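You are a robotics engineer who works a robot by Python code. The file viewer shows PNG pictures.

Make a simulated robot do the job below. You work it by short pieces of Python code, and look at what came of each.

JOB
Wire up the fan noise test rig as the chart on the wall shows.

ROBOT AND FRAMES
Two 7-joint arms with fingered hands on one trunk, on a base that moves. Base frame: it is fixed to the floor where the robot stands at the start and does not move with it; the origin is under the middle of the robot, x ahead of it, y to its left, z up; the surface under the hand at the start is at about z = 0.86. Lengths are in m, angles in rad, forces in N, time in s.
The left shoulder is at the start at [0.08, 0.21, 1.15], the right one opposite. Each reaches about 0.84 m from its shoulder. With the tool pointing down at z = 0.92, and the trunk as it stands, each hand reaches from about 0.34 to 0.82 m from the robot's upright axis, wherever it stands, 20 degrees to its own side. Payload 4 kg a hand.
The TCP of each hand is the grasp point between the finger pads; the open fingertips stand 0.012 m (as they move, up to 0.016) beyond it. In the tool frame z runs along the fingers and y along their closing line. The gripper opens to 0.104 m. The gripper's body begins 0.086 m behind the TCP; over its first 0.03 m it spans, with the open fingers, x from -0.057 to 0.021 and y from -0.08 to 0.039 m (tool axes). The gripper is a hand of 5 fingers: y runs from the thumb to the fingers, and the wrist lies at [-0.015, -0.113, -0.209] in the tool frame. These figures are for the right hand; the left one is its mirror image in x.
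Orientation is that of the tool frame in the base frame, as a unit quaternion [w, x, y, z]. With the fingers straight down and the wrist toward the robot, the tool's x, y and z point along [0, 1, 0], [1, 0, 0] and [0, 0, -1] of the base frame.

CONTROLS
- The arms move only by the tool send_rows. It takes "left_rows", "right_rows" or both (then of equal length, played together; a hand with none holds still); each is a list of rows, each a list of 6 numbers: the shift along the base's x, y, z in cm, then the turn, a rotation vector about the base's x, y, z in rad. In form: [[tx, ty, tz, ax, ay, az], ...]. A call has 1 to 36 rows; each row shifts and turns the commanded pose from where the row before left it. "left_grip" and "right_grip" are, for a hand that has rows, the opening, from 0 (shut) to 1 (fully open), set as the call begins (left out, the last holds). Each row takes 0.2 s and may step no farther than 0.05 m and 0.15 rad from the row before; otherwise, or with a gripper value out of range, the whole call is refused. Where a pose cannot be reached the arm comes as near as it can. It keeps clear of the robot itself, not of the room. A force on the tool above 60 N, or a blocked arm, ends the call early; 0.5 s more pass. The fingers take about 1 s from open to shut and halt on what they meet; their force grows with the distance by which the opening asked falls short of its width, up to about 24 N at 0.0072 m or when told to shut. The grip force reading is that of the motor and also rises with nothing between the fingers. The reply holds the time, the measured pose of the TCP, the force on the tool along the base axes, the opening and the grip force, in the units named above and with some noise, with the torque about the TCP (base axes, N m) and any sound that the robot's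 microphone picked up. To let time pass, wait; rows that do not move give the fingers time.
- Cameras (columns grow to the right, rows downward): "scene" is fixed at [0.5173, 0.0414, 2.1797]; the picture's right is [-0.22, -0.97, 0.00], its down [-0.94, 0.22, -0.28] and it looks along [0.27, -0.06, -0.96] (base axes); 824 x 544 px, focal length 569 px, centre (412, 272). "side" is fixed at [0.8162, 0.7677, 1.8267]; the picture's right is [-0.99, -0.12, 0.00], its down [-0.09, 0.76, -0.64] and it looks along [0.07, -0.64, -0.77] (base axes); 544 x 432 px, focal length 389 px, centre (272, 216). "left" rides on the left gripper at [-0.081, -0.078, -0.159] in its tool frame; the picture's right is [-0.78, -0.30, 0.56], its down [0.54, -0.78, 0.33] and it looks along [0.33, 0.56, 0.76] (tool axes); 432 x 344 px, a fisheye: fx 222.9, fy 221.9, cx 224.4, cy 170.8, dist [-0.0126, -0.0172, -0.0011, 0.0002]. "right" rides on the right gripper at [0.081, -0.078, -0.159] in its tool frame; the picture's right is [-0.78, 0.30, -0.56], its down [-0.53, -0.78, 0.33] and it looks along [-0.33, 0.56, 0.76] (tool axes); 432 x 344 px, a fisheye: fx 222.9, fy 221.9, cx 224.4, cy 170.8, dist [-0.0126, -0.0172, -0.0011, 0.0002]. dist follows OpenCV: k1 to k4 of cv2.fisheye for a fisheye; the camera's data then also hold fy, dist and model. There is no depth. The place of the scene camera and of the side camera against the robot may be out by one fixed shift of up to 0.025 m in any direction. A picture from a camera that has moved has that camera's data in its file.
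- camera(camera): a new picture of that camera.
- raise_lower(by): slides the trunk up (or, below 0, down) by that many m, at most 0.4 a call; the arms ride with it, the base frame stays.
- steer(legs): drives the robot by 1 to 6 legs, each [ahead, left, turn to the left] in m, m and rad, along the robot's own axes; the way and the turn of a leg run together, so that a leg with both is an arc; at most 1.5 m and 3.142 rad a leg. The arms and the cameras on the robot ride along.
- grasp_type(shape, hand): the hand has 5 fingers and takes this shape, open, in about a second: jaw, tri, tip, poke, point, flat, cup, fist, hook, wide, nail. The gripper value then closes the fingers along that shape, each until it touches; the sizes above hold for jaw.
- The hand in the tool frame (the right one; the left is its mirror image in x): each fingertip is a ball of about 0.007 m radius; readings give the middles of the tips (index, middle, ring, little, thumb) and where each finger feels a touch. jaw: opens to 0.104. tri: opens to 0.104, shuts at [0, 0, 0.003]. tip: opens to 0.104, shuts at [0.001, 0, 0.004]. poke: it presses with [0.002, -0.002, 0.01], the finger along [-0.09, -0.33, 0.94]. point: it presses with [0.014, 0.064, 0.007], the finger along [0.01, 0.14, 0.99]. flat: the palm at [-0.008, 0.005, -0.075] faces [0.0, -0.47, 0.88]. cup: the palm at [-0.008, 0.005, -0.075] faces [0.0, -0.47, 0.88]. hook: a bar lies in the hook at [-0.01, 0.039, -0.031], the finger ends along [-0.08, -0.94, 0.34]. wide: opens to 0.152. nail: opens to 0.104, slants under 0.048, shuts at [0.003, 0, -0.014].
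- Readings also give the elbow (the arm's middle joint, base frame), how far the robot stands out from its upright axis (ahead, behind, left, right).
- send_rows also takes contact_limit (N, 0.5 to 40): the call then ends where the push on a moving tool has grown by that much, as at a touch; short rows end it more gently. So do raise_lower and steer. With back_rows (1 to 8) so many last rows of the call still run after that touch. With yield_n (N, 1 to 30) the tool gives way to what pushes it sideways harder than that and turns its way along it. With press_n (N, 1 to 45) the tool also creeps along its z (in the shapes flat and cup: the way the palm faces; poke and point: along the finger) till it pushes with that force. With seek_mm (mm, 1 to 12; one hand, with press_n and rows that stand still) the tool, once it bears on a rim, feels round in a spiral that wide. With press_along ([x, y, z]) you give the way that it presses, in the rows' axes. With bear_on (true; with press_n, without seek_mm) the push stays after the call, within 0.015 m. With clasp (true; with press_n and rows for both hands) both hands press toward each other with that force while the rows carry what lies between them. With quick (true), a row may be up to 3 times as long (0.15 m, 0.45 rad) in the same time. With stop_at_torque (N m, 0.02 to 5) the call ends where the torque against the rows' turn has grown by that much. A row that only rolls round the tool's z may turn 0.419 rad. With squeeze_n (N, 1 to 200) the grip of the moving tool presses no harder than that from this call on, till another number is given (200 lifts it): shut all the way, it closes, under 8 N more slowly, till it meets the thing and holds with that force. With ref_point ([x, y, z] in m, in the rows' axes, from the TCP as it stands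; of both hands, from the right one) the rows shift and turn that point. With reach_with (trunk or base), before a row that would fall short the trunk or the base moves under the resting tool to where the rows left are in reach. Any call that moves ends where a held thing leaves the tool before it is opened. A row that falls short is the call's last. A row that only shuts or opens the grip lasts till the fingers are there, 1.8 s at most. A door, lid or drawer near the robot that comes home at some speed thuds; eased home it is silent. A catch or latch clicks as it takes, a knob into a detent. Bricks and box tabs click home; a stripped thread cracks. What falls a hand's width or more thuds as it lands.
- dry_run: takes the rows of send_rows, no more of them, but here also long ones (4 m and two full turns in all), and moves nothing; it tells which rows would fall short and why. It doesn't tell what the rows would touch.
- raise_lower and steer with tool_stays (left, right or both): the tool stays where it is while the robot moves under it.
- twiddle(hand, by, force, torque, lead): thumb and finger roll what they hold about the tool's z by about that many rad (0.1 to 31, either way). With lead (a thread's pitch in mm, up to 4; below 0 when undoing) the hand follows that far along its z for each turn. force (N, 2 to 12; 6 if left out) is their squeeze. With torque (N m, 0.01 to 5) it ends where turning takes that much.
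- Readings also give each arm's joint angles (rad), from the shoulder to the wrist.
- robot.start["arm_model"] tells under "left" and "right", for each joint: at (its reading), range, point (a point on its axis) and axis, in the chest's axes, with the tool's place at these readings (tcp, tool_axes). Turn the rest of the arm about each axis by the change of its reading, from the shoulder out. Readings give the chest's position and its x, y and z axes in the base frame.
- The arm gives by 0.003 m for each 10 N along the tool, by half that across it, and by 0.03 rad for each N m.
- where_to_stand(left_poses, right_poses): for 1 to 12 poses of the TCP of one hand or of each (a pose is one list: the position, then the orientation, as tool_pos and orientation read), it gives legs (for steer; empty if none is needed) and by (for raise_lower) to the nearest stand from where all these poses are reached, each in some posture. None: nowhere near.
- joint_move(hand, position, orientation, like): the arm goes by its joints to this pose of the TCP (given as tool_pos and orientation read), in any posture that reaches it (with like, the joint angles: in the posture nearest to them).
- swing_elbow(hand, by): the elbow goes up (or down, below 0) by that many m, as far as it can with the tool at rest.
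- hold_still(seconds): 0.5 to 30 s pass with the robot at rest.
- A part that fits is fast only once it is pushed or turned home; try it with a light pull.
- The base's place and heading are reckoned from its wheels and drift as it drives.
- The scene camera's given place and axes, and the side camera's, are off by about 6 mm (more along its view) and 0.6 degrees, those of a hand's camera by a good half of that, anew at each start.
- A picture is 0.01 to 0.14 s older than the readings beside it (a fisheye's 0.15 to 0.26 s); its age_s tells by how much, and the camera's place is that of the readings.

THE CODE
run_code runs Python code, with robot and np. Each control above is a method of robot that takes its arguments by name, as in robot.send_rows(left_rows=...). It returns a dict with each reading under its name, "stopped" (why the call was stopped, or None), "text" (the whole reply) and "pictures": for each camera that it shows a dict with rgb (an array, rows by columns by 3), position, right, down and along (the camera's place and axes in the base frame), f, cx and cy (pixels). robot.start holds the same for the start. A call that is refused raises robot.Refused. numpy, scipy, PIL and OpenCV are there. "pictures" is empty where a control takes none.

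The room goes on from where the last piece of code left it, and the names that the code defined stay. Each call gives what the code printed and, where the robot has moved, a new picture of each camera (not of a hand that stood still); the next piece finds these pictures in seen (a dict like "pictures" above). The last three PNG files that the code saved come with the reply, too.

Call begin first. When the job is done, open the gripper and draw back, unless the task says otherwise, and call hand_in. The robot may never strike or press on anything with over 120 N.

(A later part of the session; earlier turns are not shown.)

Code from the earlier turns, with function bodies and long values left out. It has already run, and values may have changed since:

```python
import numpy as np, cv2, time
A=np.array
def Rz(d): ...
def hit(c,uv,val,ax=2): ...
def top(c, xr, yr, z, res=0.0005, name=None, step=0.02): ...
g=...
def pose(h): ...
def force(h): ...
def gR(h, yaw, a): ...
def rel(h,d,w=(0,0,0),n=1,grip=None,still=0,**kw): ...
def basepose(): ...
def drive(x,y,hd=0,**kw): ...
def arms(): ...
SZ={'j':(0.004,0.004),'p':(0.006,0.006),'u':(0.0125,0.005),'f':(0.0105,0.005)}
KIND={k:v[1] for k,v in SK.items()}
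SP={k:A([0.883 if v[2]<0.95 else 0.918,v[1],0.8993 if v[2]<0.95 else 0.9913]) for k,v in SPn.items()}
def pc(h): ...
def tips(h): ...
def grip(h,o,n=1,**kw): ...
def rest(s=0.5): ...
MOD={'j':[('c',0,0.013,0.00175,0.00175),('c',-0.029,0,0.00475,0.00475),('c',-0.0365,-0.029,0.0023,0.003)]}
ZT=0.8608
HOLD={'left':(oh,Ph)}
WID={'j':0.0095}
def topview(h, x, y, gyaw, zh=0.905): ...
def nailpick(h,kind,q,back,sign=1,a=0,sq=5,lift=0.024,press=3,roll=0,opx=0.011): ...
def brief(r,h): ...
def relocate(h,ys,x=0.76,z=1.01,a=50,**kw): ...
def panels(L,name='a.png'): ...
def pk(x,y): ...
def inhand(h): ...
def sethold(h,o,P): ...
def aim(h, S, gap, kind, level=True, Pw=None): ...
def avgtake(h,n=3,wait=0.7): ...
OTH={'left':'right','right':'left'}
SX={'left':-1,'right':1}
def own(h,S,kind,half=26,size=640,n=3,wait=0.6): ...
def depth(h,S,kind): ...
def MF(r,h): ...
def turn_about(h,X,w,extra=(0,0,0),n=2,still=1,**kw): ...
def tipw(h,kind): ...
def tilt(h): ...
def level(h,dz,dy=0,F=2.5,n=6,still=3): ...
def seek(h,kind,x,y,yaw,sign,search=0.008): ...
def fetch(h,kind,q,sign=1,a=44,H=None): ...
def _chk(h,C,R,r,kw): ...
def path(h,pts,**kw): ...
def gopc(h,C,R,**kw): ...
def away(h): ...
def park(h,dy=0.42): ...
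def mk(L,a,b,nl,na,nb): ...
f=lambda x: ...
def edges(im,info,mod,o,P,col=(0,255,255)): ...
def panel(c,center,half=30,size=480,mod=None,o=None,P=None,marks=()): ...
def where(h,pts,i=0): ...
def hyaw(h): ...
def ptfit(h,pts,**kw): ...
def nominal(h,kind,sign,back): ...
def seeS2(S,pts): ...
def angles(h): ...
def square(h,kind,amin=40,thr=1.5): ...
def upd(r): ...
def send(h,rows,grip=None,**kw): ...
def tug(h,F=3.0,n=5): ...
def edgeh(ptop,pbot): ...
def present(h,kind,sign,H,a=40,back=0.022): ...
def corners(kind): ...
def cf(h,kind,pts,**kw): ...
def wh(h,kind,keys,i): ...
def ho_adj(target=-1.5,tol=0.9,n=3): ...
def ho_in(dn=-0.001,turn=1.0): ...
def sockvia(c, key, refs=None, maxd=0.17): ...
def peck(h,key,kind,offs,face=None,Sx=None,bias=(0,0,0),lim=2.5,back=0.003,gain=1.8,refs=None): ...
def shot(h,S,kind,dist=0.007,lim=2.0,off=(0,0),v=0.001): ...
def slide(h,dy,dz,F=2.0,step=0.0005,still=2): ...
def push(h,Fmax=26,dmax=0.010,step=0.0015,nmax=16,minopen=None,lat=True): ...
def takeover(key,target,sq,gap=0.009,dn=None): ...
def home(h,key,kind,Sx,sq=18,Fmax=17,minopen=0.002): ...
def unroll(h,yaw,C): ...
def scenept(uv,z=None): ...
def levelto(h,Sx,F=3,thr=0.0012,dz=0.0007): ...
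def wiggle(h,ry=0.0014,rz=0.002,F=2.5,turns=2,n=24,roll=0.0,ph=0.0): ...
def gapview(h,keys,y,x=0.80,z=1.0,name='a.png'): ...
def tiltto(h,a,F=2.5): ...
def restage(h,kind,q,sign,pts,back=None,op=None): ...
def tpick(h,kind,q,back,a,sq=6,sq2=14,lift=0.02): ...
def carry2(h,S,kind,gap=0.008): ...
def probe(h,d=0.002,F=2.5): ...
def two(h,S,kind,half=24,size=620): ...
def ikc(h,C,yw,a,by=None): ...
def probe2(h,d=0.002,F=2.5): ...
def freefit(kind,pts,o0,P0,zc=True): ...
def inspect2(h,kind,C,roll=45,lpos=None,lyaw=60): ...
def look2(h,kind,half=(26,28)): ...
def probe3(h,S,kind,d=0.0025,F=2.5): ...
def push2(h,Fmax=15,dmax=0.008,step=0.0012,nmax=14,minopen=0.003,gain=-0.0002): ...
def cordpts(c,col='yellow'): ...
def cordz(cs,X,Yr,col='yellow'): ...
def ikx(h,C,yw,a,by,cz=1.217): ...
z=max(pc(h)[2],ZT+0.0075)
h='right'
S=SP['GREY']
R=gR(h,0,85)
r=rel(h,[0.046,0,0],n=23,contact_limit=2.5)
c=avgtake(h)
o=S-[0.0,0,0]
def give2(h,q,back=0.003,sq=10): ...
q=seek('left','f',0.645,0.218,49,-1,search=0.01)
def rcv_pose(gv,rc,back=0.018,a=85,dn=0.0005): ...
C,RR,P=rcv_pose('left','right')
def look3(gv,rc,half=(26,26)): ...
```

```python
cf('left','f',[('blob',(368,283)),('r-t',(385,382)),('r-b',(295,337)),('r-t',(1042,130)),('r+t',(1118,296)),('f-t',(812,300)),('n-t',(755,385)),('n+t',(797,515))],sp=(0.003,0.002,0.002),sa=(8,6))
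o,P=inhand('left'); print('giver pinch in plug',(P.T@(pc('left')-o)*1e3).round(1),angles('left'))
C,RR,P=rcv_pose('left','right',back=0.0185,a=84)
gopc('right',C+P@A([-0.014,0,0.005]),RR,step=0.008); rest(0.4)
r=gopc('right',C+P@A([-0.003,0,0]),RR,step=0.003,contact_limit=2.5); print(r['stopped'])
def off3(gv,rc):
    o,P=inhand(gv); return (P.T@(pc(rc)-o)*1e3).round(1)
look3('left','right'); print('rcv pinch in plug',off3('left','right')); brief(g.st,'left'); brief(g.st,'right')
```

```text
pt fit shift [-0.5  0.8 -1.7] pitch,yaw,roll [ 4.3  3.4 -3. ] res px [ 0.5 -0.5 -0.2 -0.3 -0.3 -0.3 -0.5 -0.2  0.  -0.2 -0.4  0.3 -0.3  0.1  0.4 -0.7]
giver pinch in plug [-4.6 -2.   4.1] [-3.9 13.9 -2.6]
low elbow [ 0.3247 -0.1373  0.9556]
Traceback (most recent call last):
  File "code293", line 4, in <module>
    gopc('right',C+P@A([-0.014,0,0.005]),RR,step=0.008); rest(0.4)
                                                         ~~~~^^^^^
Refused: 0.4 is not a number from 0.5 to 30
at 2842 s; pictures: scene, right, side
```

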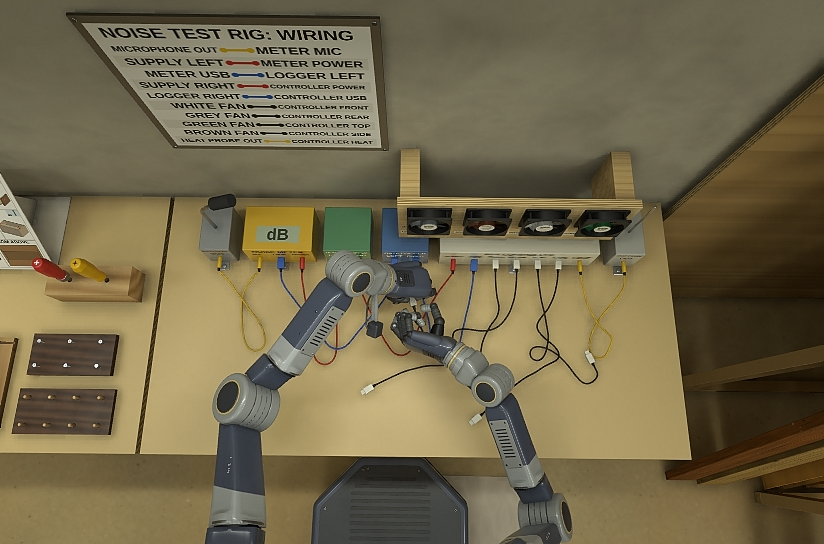

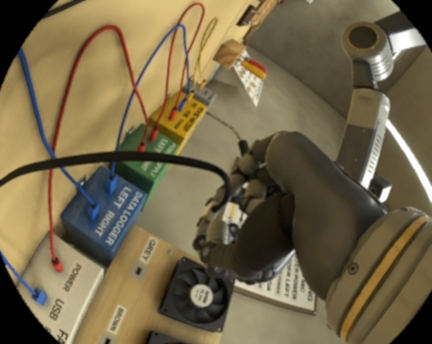

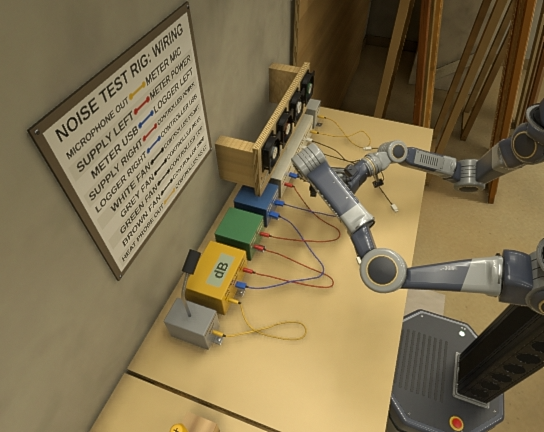

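```python
r=gopc('right',C+P@A([-0.002,0,0]),RR,step=0.003,contact_limit=2.5); print(r['stopped'])
def off3(gv,rc):
    o,P=inhand(gv); return (P.T@(pc(rc)-o)*1e3).round(1)
look3('left','right',half=(26,34)); print('rcv pinch in plug',off3('left','right')); brief(g.st,'left'); brief(g.st,'right')
```

```text
low elbow [ 0.3313 -0.1367  0.959 ]
None
0 {'blob': (413, 264), 'r+b': (382, 160), 'r-b': (322, 327), 'r-t': (422, 380), 'f+b': (246, 242), 'f-b': (187, 395), 'n+b': (214, 296), 'n-b': (171, 409)}
1 {'blob': (1062, 221), 'r+t': (1056, 288), 'r-t': (993, 161), 'r+b': (1105, 299), 'f+t': (872, 421), 'f-t': (818, 296), 'n+t': (814, 452), 'n-t': (775, 359)}
rcv pinch in plug [-20.5   1.7   0.7]
  tipz 1.0190 1.0197 open 0.0080 gf 10.1 F [ 0.1 -0.3 -0.4] touch i[ -2.7   5.3 -11.6] t[ -2.6  -9.1 -13.8]
  tipz 1.0173 1.0176 open 0.0238 gf 0.1 F [-0.4 -0.3  0. ] touch i[-0.1 -0.5 -9.8] t[ -0.7  -5.  -12.9]
at 2844 s; pictures: scene, right, side, a.png
```

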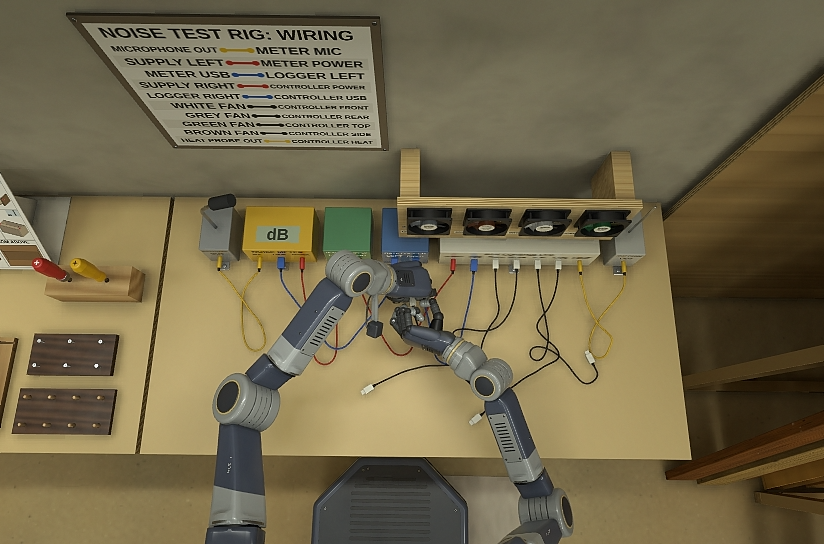

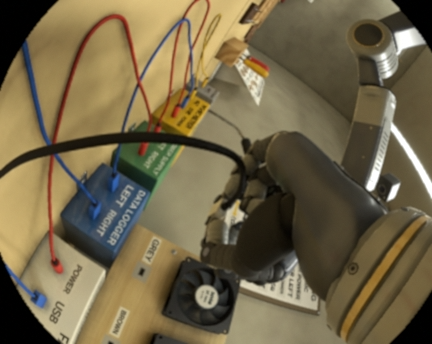

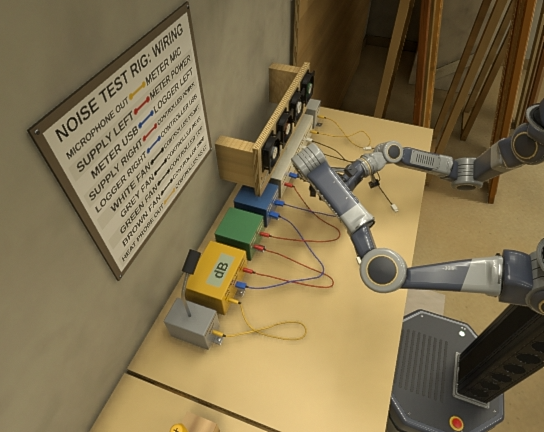

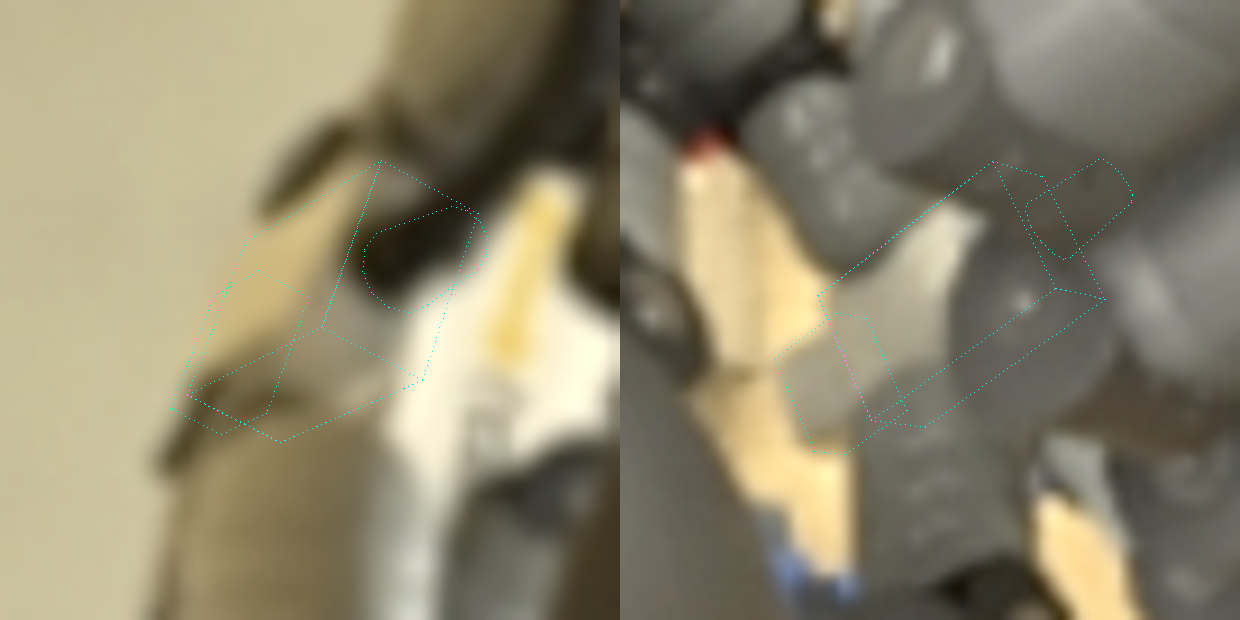

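```python
r=rel('right',P@A([0.0026,0,-0.0004]),n=2,contact_limit=2.5); print(r['stopped']); rel('right',[0,0,0],still=1); print(off3('left','right'),force('right').round(1))
r=grip('right',0,5,squeeze_n=10); brief(r,'right'); brief(g.st,'left'); print(off3('left','right'))
look3('left','right',half=(26,34))
```

```text
None
[-20.3   1.9   1.3] [-3.3 -0.4 -0.8]
  tipz 1.0172 1.0196 open 0.0126 gf 9.5 F [-0.1 -2.7  1. ] touch i[  3.    7.5 -12.9] t[ -0.5  -6.6 -12.3]
  tipz 1.0188 1.0199 open 0.0081 gf 10.0 F [ 0.5  2.3 -0.8] touch i[ -3.2   4.6 -12.2] t[ -4.5  -9.  -13.1]
[-19.5   0.5   1.8]
0 {'blob': (423, 261), 'r+b': (391, 158), 'r-b': (332, 325), 'r-t': (433, 378), 'f+b': (254, 245), 'f-b': (197, 398), 'n+b': (222, 301), 'n-b': (180, 413)}
1 {'blob': (1062, 221), 'r+t': (1056, 288), 'r-t': (993, 161), 'r+b': (1105, 299), 'f+t': (872, 421), 'f-t': (818, 296), 'n+t': (814, 452), 'n-t': (775, 359)}
at 2849 s; pictures: scene, right, side, a.png
```

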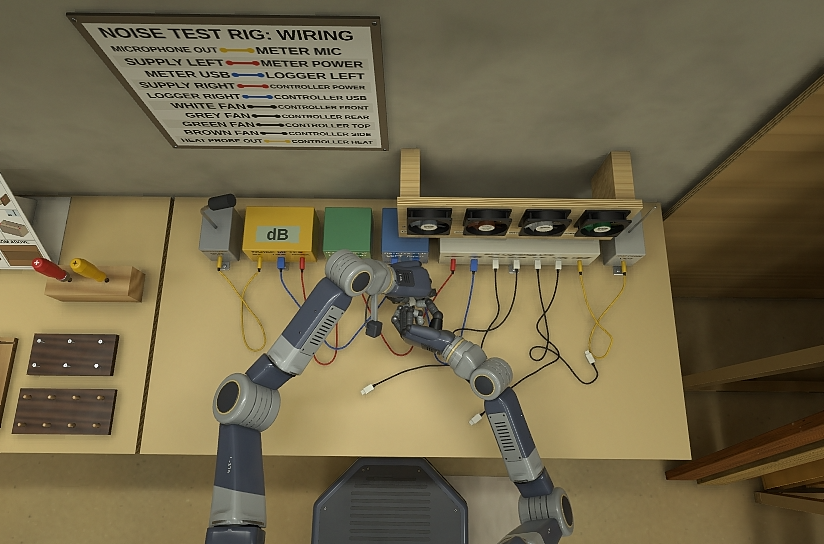

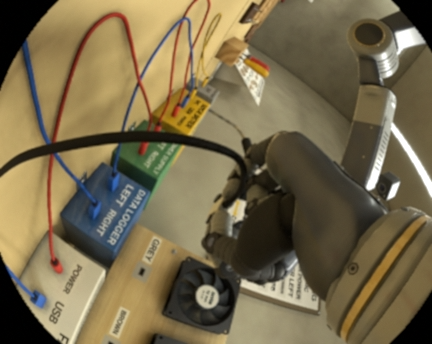

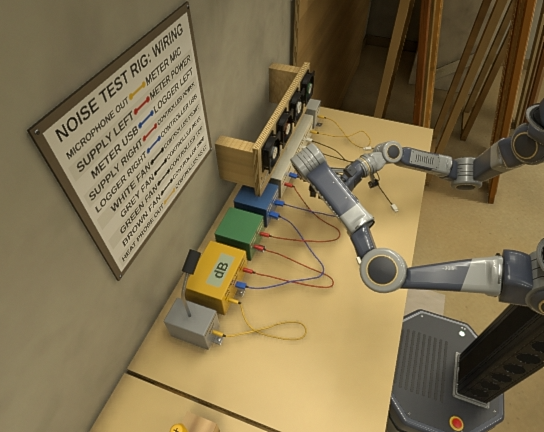

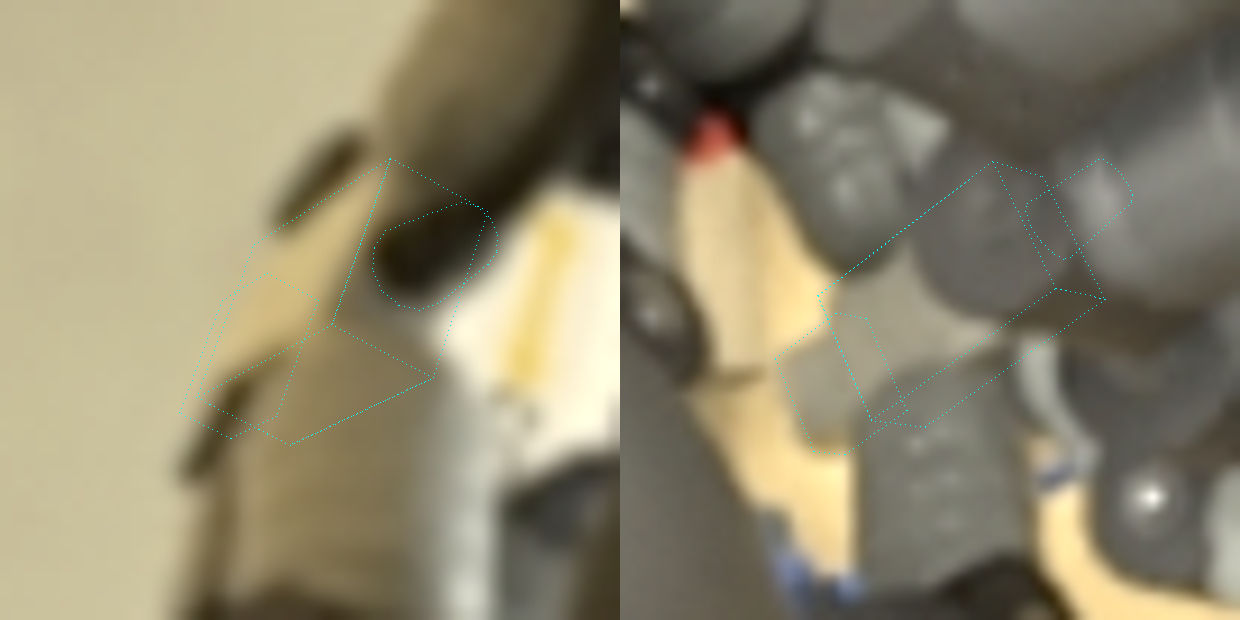

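```python
print(g.st['right_touch'],g.st['left_touch'])
r=rel('right',P@A([-0.0003,-0.0015,0]),n=1,still=2); brief(r,'right')
r=grip('right',0,3,squeeze_n=14); brief(r,'right'); brief(g.st,'left'); print(g.st['right_touch'],off3('left','right'))
p_,R_=pose('right'); print(((A(tips('right'))-p_)@R_*1e3).round(1))
```

```text
[[0.0024, 0.0077, -0.0144], None, None, None, [-0.0002, -0.0074, -0.011]] [[-0.0035, 0.0047, -0.0122], None, None, None, [-0.0042, -0.0088, -0.0129]]
  tipz 1.0153 1.0177 open 0.0125 gf 10.1 F [-0.6  0.2  1. ] touch i[  3.1   8.7 -12.8] t[  0.   -6.8 -10.9]
  tipz 1.0141 1.0170 open 0.0114 gf 14.1 F [-1.2  0.8  1.8] touch i[  4.3   9.3 -10.2] t[ -0.6  -5.5 -11.4]
  tipz 1.0188 1.0190 open 0.0078 gf 9.9 F [ 0.8 -1.  -2.1] touch i[ -2.5   4.9 -11.6] t[ -4.3  -9.3 -13.2]
[[0.0043, 0.0093, -0.0102], None, None, None, [-0.0006, -0.0055, -0.0114]] [-20.6  -0.7  -0.1]
[[  3.7  12.9 -13.4]
 [  2.2 -12.1 -14.7]]
at 2850 s; pictures: scene, side
```

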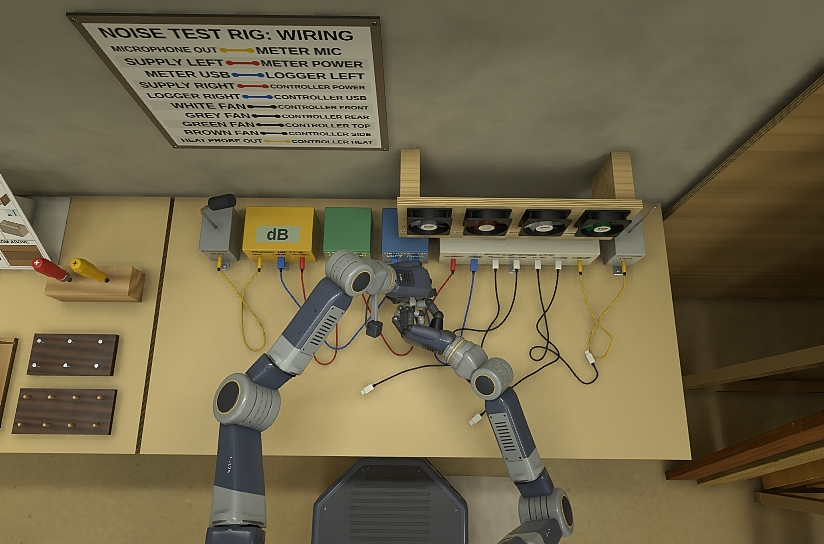

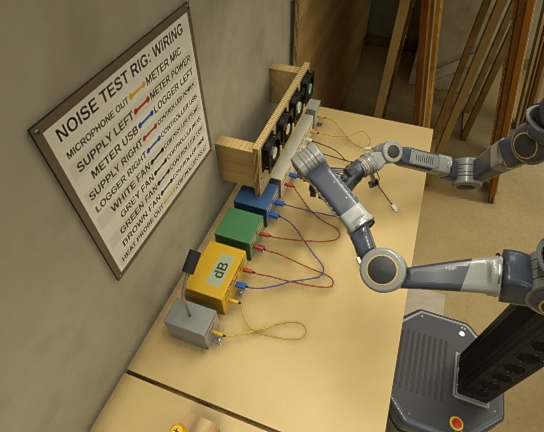

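```python
def pass_on(gv,rc):
    o,P=inhand(gv); sethold(rc,o,P)
    r=grip(gv,(WID['f']+0.009)/0.104,3); brief(r,rc)
    r=rel(gv,P@A([0.003,0,0.003]),n=2); r=rel(gv,P@A([0.006,0,0.022]),n=3); r=rel(gv,P@A([0.025,-0.012*SX[gv]*-1*0,0.0]),n=2); brief(r,rc)
def look4(rc,half=(24,26)):
    cr=avgtake(rc); cl=avgtake(OTH[rc],wait=0); o,P=inhand(rc); g.c2=(cr,cl)
    panels([panel(cr,o-0.008*P[:,0],half[0],620,MOD['f'],o,P),panel(cl,o-0.006*P[:,0],half[1],620,MOD['f'],o,P)])
    wh(rc,'f',['blob','r+b','r-b','f+b','f-b','n+b','n-b'],0); wh(rc,'f',['f+t','f-t','n+t','n-t','n+b','f+b'],1)
pass_on('left','right'); look4('right')
```

```text
tipz 1.0138 1.0167 open 0.0113 gf 14.0 F [-0.5  0.4 -0.3] touch i[  3.4   7.7 -11.3] t[ -0.3  -5.9 -10.7]
  tipz 1.0138 1.0167 open 0.0113 gf 14.0 F [-0.6 -0.2 -0.6] touch i[  3.5   8.3 -11.5] t[  0.5  -6.1 -10.9]
0 {'blob': (429, 259), 'r+b': (395, 149), 'r-b': (332, 327), 'f+b': (246, 242), 'f-b': (185, 406), 'n+b': (211, 302), 'n-b': (166, 422)}
1 {'f+t': (888, 435), 'f-t': (806, 286), 'n+t': (802, 481), 'n-t': (743, 369), 'n+b': (830, 488), 'f+b': (935, 449)}
at 2855 s; pictures: scene, left, side, a.png
```

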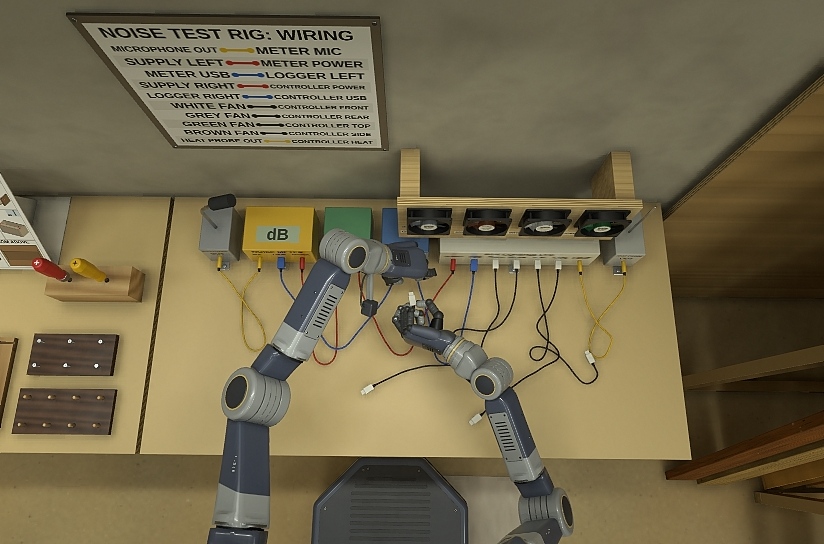

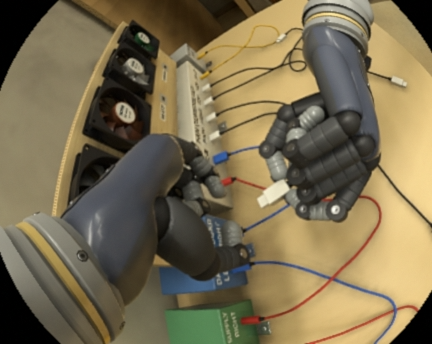

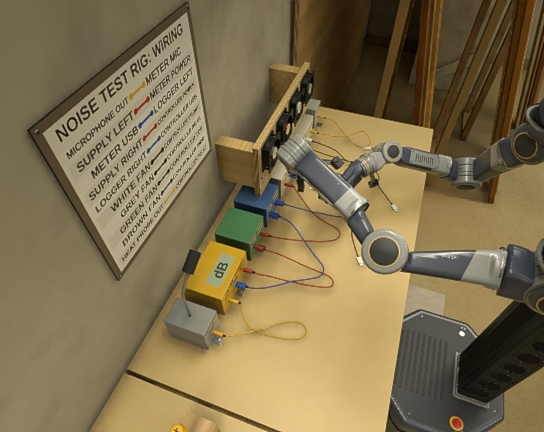

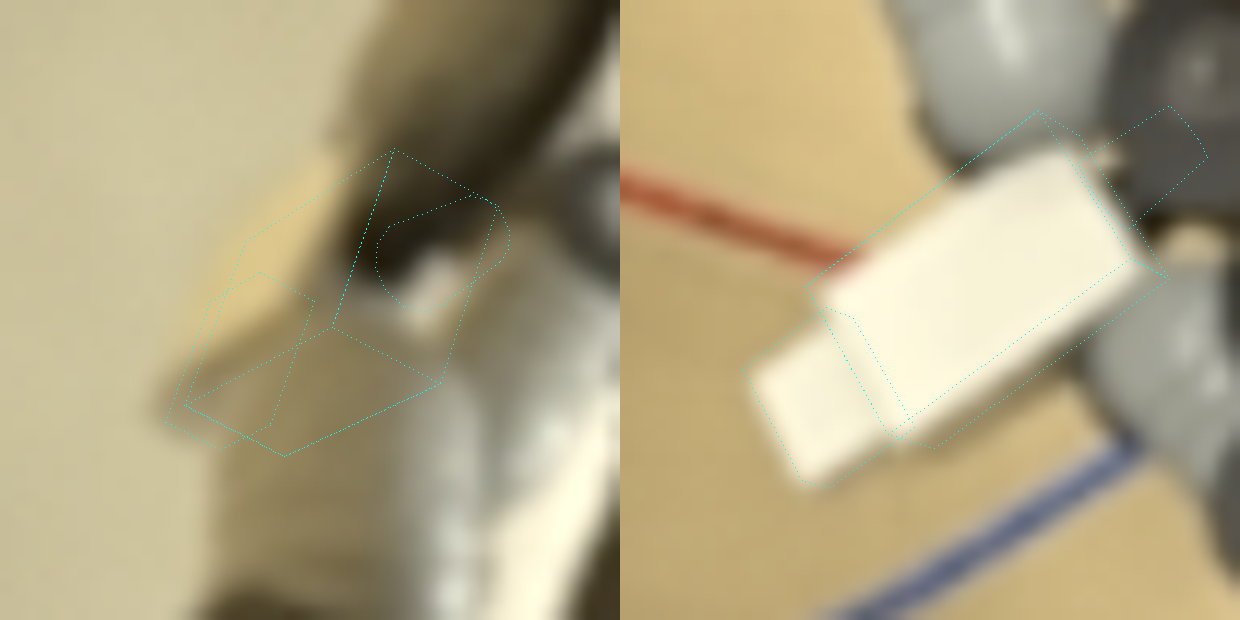

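```python
h='right'
cf(h,'f',[('blob',(388,245)),('r-b',(305,302)),('f-b',(170,378)),('f+t',(898,440)),('f-t',(818,292)),('n+t',(808,490)),('n-t',(748,375)),('r+t',(1138,262))],sp=(0.003,0.002,0.003),sa=(8,6))
o,P=inhand(h); print('pinch in plug',(P.T@(pc(h)-o)*1e3).round(1),angles(h))
cr,cl=g.c2; panels([panel(cr,o-0.008*P[:,0],24,620,MOD['f'],o,P),panel(cl,o-0.006*P[:,0],26,620,MOD['f'],o,P)],'b.png')
rel('left',[0,0.03,0.03],n=2); gopc('left',(0.76,0.32,1.09),gR('left',15,0),step=0.03); gopc('left',(0.66,0.45,1.10),gR('left',30,15),step=0.04)
S=SP['GREY']; Ct,Rt=aim(h,S,0.008,'f'); print('tilt',np.degrees(np.arcsin(Rt[0,2])),(Rt@gR(h,0,85).T).round(2))
co=carry2(h,S,'f'); print(sockvia(co,'GREY')-S); wh(h,'f',['blob','r+b','r-b','f+b','f-b','n+b','n-b'],0); wh(h,'f',['n+b','n-b'],1); arms()
```

```text
pt fit shift [ 0.2  0.3 -2.1] pitch,yaw,roll [-2.6  0.9  3.4] res px [ 0.9 -0.3 -0.6  0.2 -0.2  0.7 -0.1 -0.1 -0.1  0.2  0.1 -0.2  0.3  0.4  0.2  0. ]
pinch in plug [-20.7  -0.9   2. ] [-1.1 14.2  0.7]
tilt 81.3273801751277 [[ 1.    0.01  0.06]
 [-0.01  1.    0.06]
 [-0.06 -0.06  1.  ]]
tip-socket mm [-10.3   2.3  -0.7]
  tipz 0.9906 0.9922 open 0.0113 gf 14.0 F [-0.5  0.2 -0.5] touch i[  4.2   9.  -11.3] t[ 1.7 -6.1 -9.8]
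[ 0.      0.0014 -0.0009]
0 {'blob': (418, 266), 'r+b': (392, 162), 'r-b': (320, 326), 'f+b': (265, 254), 'f-b': (196, 405), 'n+b': (235, 313), 'n-b': (185, 424)}
1 {'n+b': (963, 192), 'n-b': (869, 398)}
left tcp [0.663 0.455 1.089] elbow [0.388 0.645 1.096] q [0.967, 1.187, -0.871, 1.719, 1.347, -1.609, -0.606]
right tcp [0.894 0.11  0.993] elbow [ 0.421 -0.122  1.002] q [0.492, 0.791, -0.958, 1.152, 1.496, -0.374, -2.396]
chest [0.1596 0.2074 1.2197] base [0.1605 0.1973 0.3075]
at 2863 s; pictures: scene, right, left, side, b.png, a.png
```

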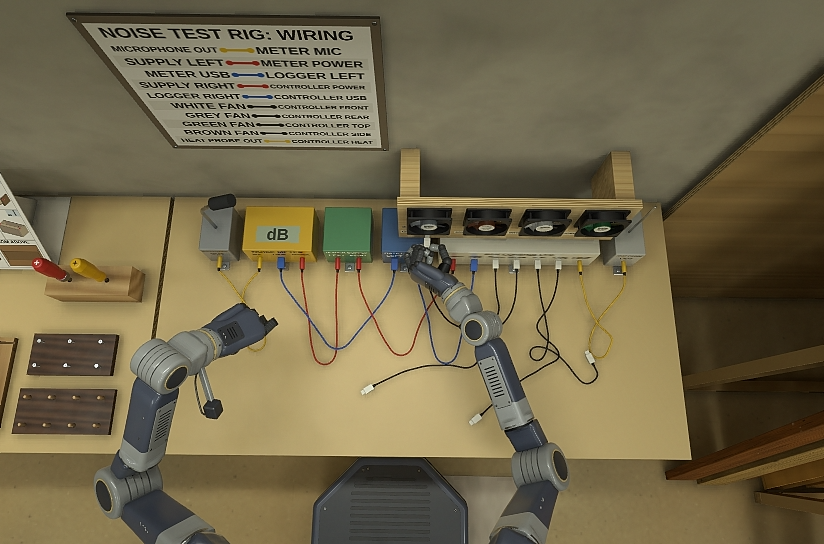

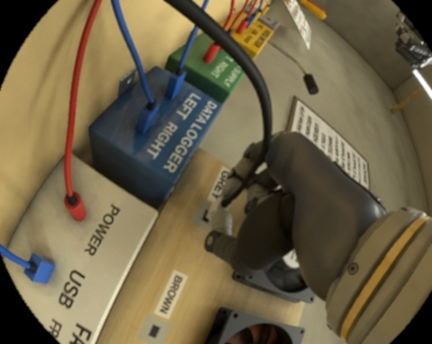

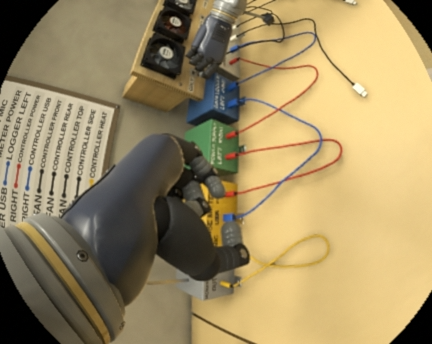

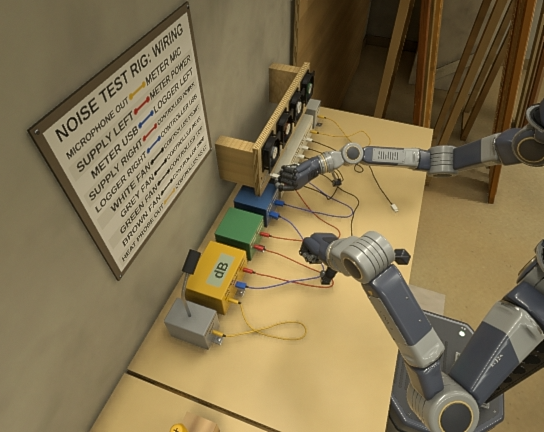

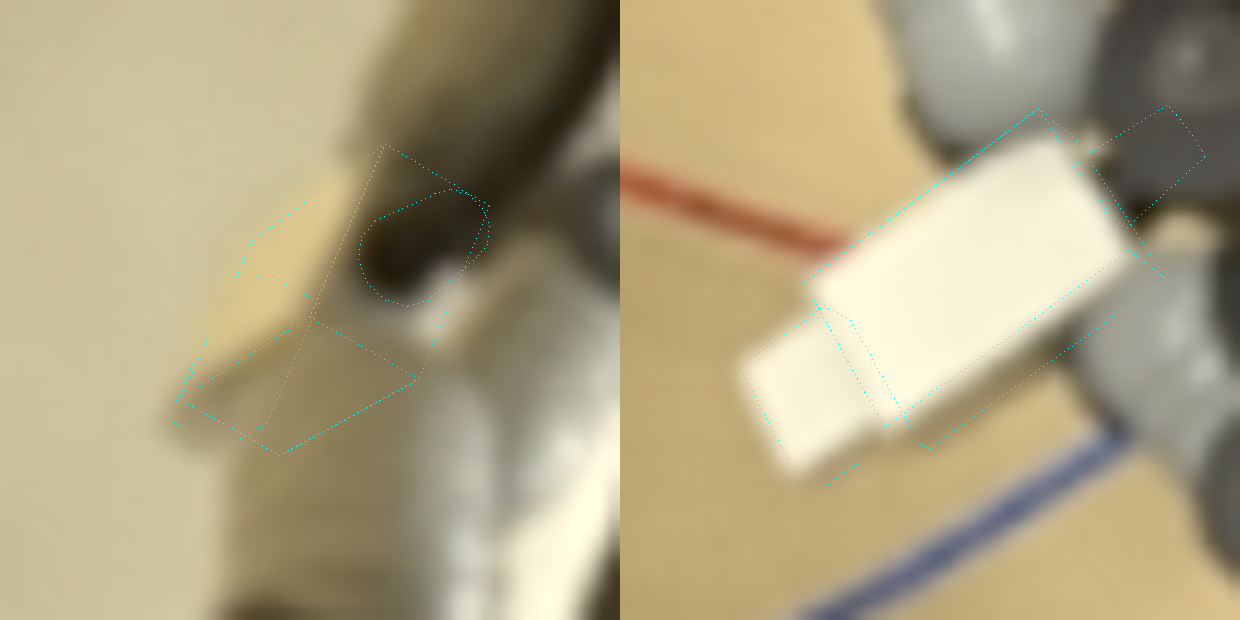

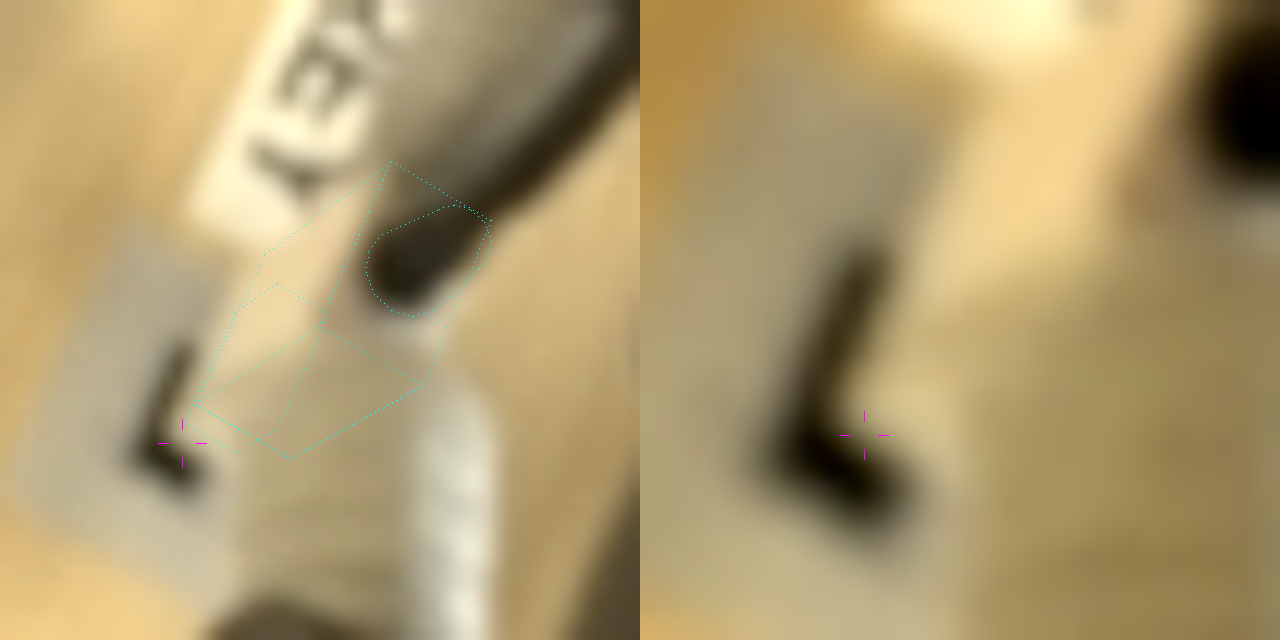

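```python
import inspect
h='right'; S=SP['GREY']
print(MOD['f'], SZ, KIND['GREY'])
print(angles(h))
c=own(h,S,'f')
wh(h,'f',list(corners('f').keys()),0); wh(h,'f',list(corners('f').keys()),1)
```

```text
[('b', 0, 0.008, 0.005, 0.00225), ('b', -0.0215, 0, 0.0066, 0.004), ('c', -0.028999999999999998, -0.0215, 0.0023, 0.003)] {'j': (0.004, 0.004), 'p': (0.006, 0.006), 'u': (0.0125, 0.005), 'f': (0.0105, 0.005)} f
[-0.   0.3  0.2]
tip-socket mm [-10.4   2.3  -0.6]
0 {'r+t': (491, 221), 'r+b': (392, 162), 'r-t': (424, 386), 'r-b': (320, 326), 'f+t': (357, 307), 'f+b': (265, 254), 'f-t': (291, 459), 'f-b': (196, 405), 'n+t': (286, 342), 'n+b': (235, 313), 'n+m': (261, 327), 'n-t': (236, 453), 'n-b': (185, 424), 'n-m': (210, 438), 'blob': (418, 266)}
1 {'r+t': (1438, 22), 'r+b': (1253, -88), 'r-t': (1312, 328), 'r-b': (1120, 218), 'f+t': (1188, 182), 'f+b': (1018, 83), 'f-t': (1067, 463), 'f-b': (890, 364), 'n+t': (1056, 246), 'n+b': (963, 192), 'n+m': (1010, 219), 'n-t': (964, 452), 'n-b': (869, 398), 'n-m': (917, 425), 'blob': (1301, 106)}
at 2863 s; pictures: scene, side, a.png
```

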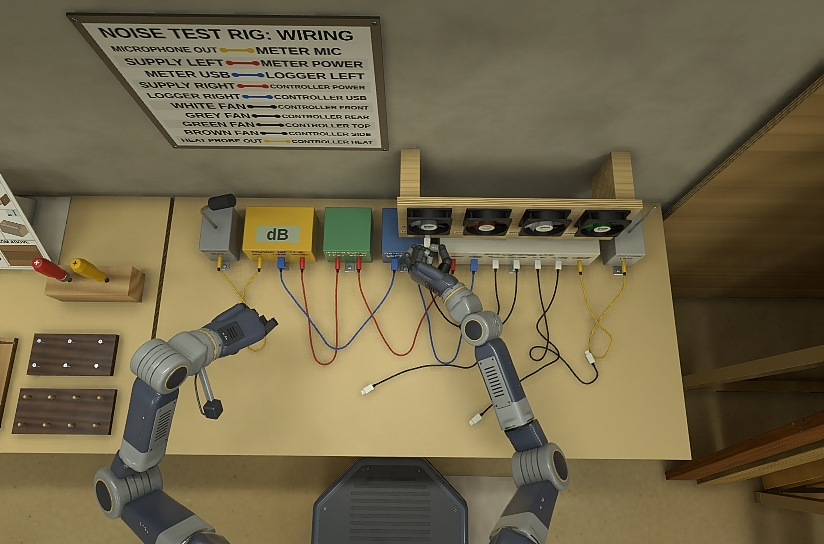

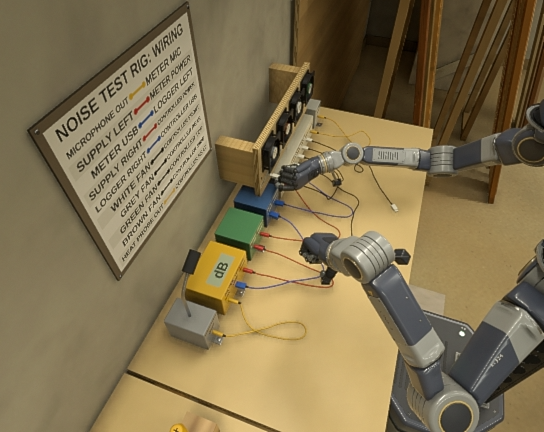

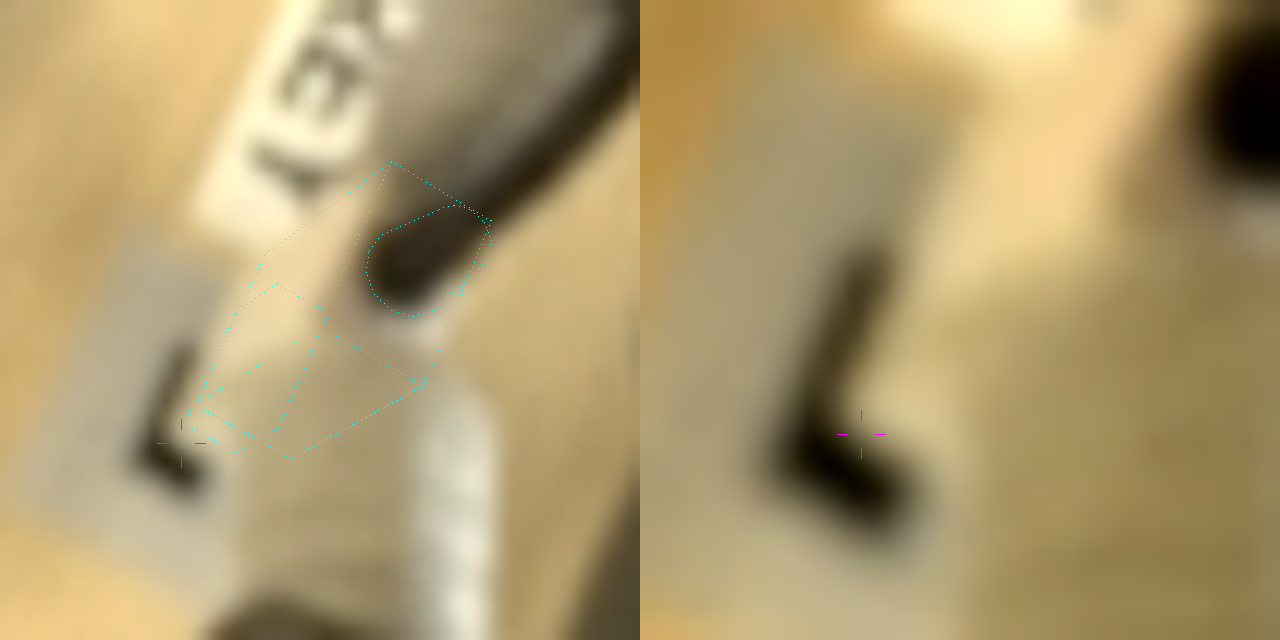

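```python
S2=seeS2(S,[((-0.00525,-0.0025),(770,470)),((-0.00525,0.0025),(888,535)),((0.00525,-0.0025),(865,235))])
print(S2, depth(h,S2,'f'))
c,uv=pk(845,412); o,P=inhand(h)
print(hit(c,uv,(o+0.008*P[:,0])[0],0)-(o+P@A(corners('f')['n-b'])))
```

```text
socket seen off by [[0.0, 1.8, -0.4], [0.0, 1.8, 0.3], [0.0, 2.9, -0.9]]
[0.918  0.1109 0.9909] [-10.4   0.1  -0.3]
[-0.     -0.001  -0.0007]
at 2863 s; pictures: none, as the robot has not moved
```

```python
S=S2.copy()
r=shot(h,S,'f',dist=0.006,off=(0.0005,0.0005))
c=own(h,S,'f')
```

```text
offset [-10.4   0.1  -0.3]
depth [-1.1 -0.6  2. ] F [ 0.1  0.7 -0.2] touch pinch [-29.8  -1.6   4.1]
tip-socket mm [-1.1 -0.6  2.1]
at 2866 s; pictures: scene, right, side, a.png
```

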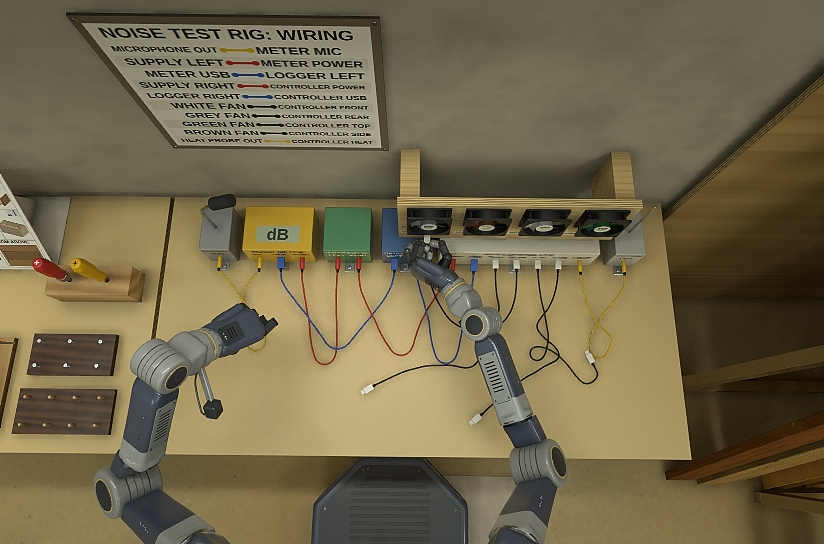

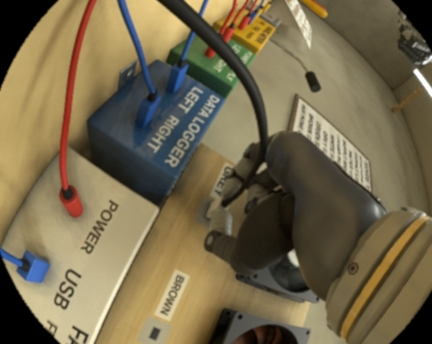

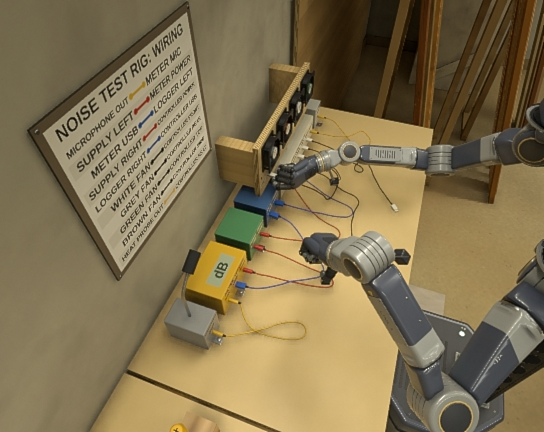

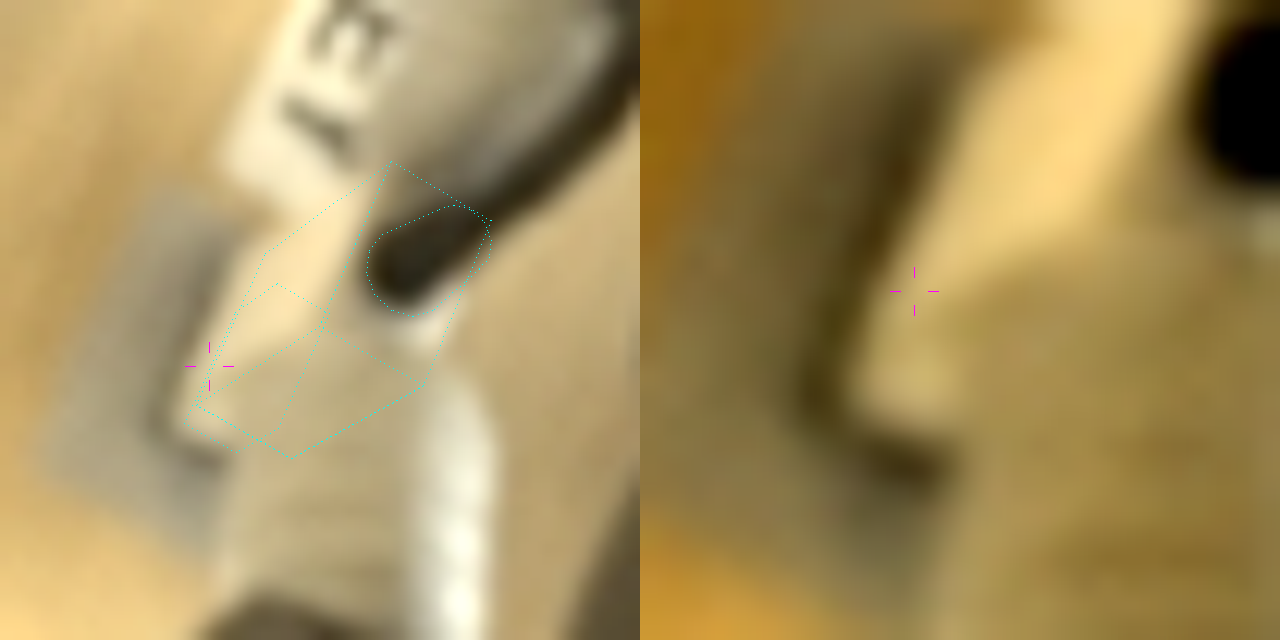

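```python
r=slide(h,-0.0007,-0.0015,F=2.0,still=4); print(depth(h,S,'f'))
c=own(h,S,'f')
```

```text
slide moved [ 0.2 -0.6 -0.6] F [-1.1  1.9  1.2] None
[-0.9 -1.1  1.5]
tip-socket mm [-0.9 -1.1  1.5]
at 2869 s; pictures: scene, side, a.png
```

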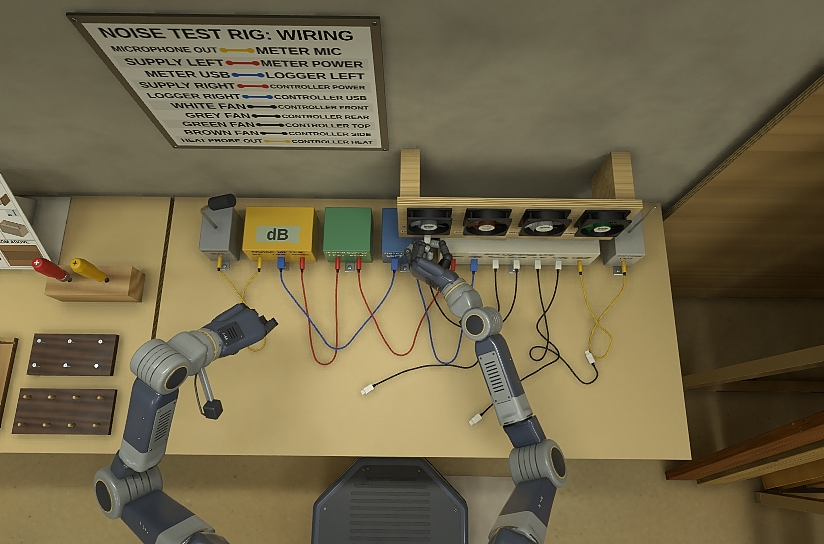

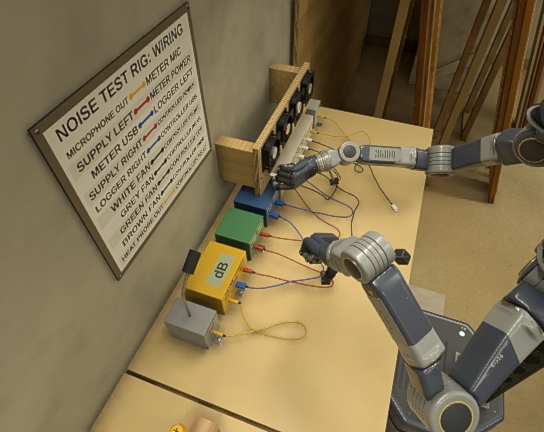

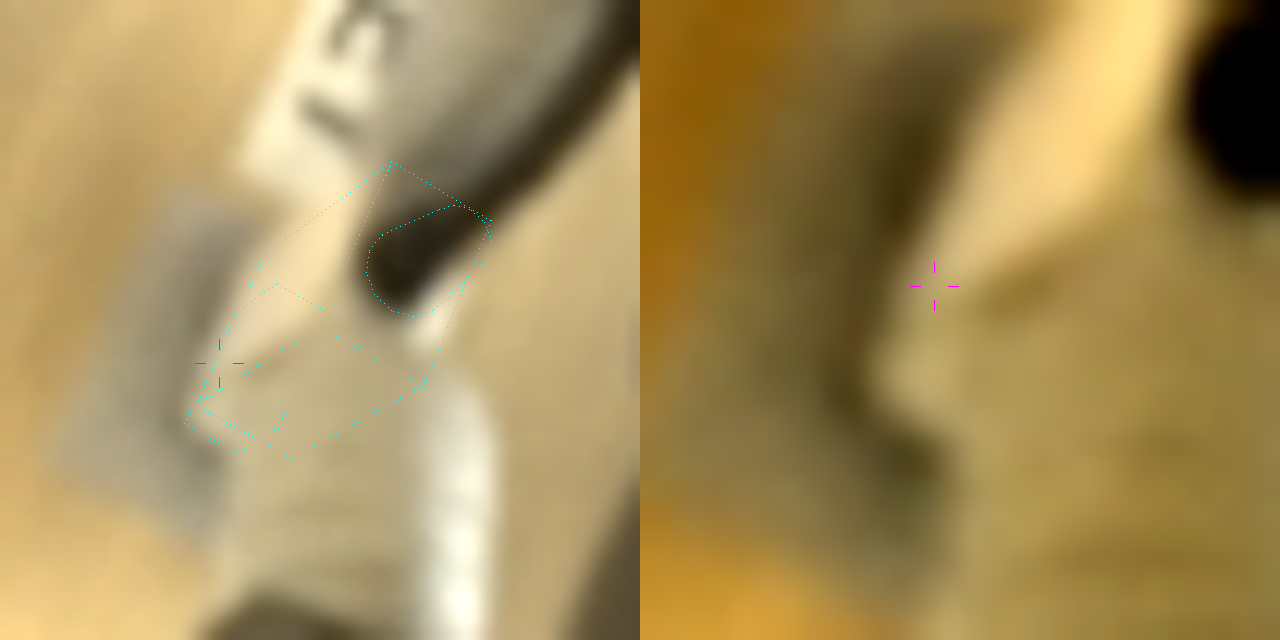

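```python
r=slide(h,0.0012,0.0,F=2.5,still=4); print(depth(h,S,'f'))
probe3(h,S,'f',d=0.002)
c=own(h,S,'f')
```

```text
slide moved [0.4 0.2 0.1] F [-0.7 -0.9  1.4] None
[-0.6 -1.   1.6]
  probe [-3.6 -2.2  1. ] [ 0.2 -0.1  1. ]
  probe [-2.4  1.6  1.1] [-0.4 -1.5  1.2]
  probe [-2.6 -0.5  0.7] [-0.3 -1.2  1.1]
tip-socket mm [-0.2 -1.1  1.1]
at 2876 s; pictures: scene, side, a.png
```

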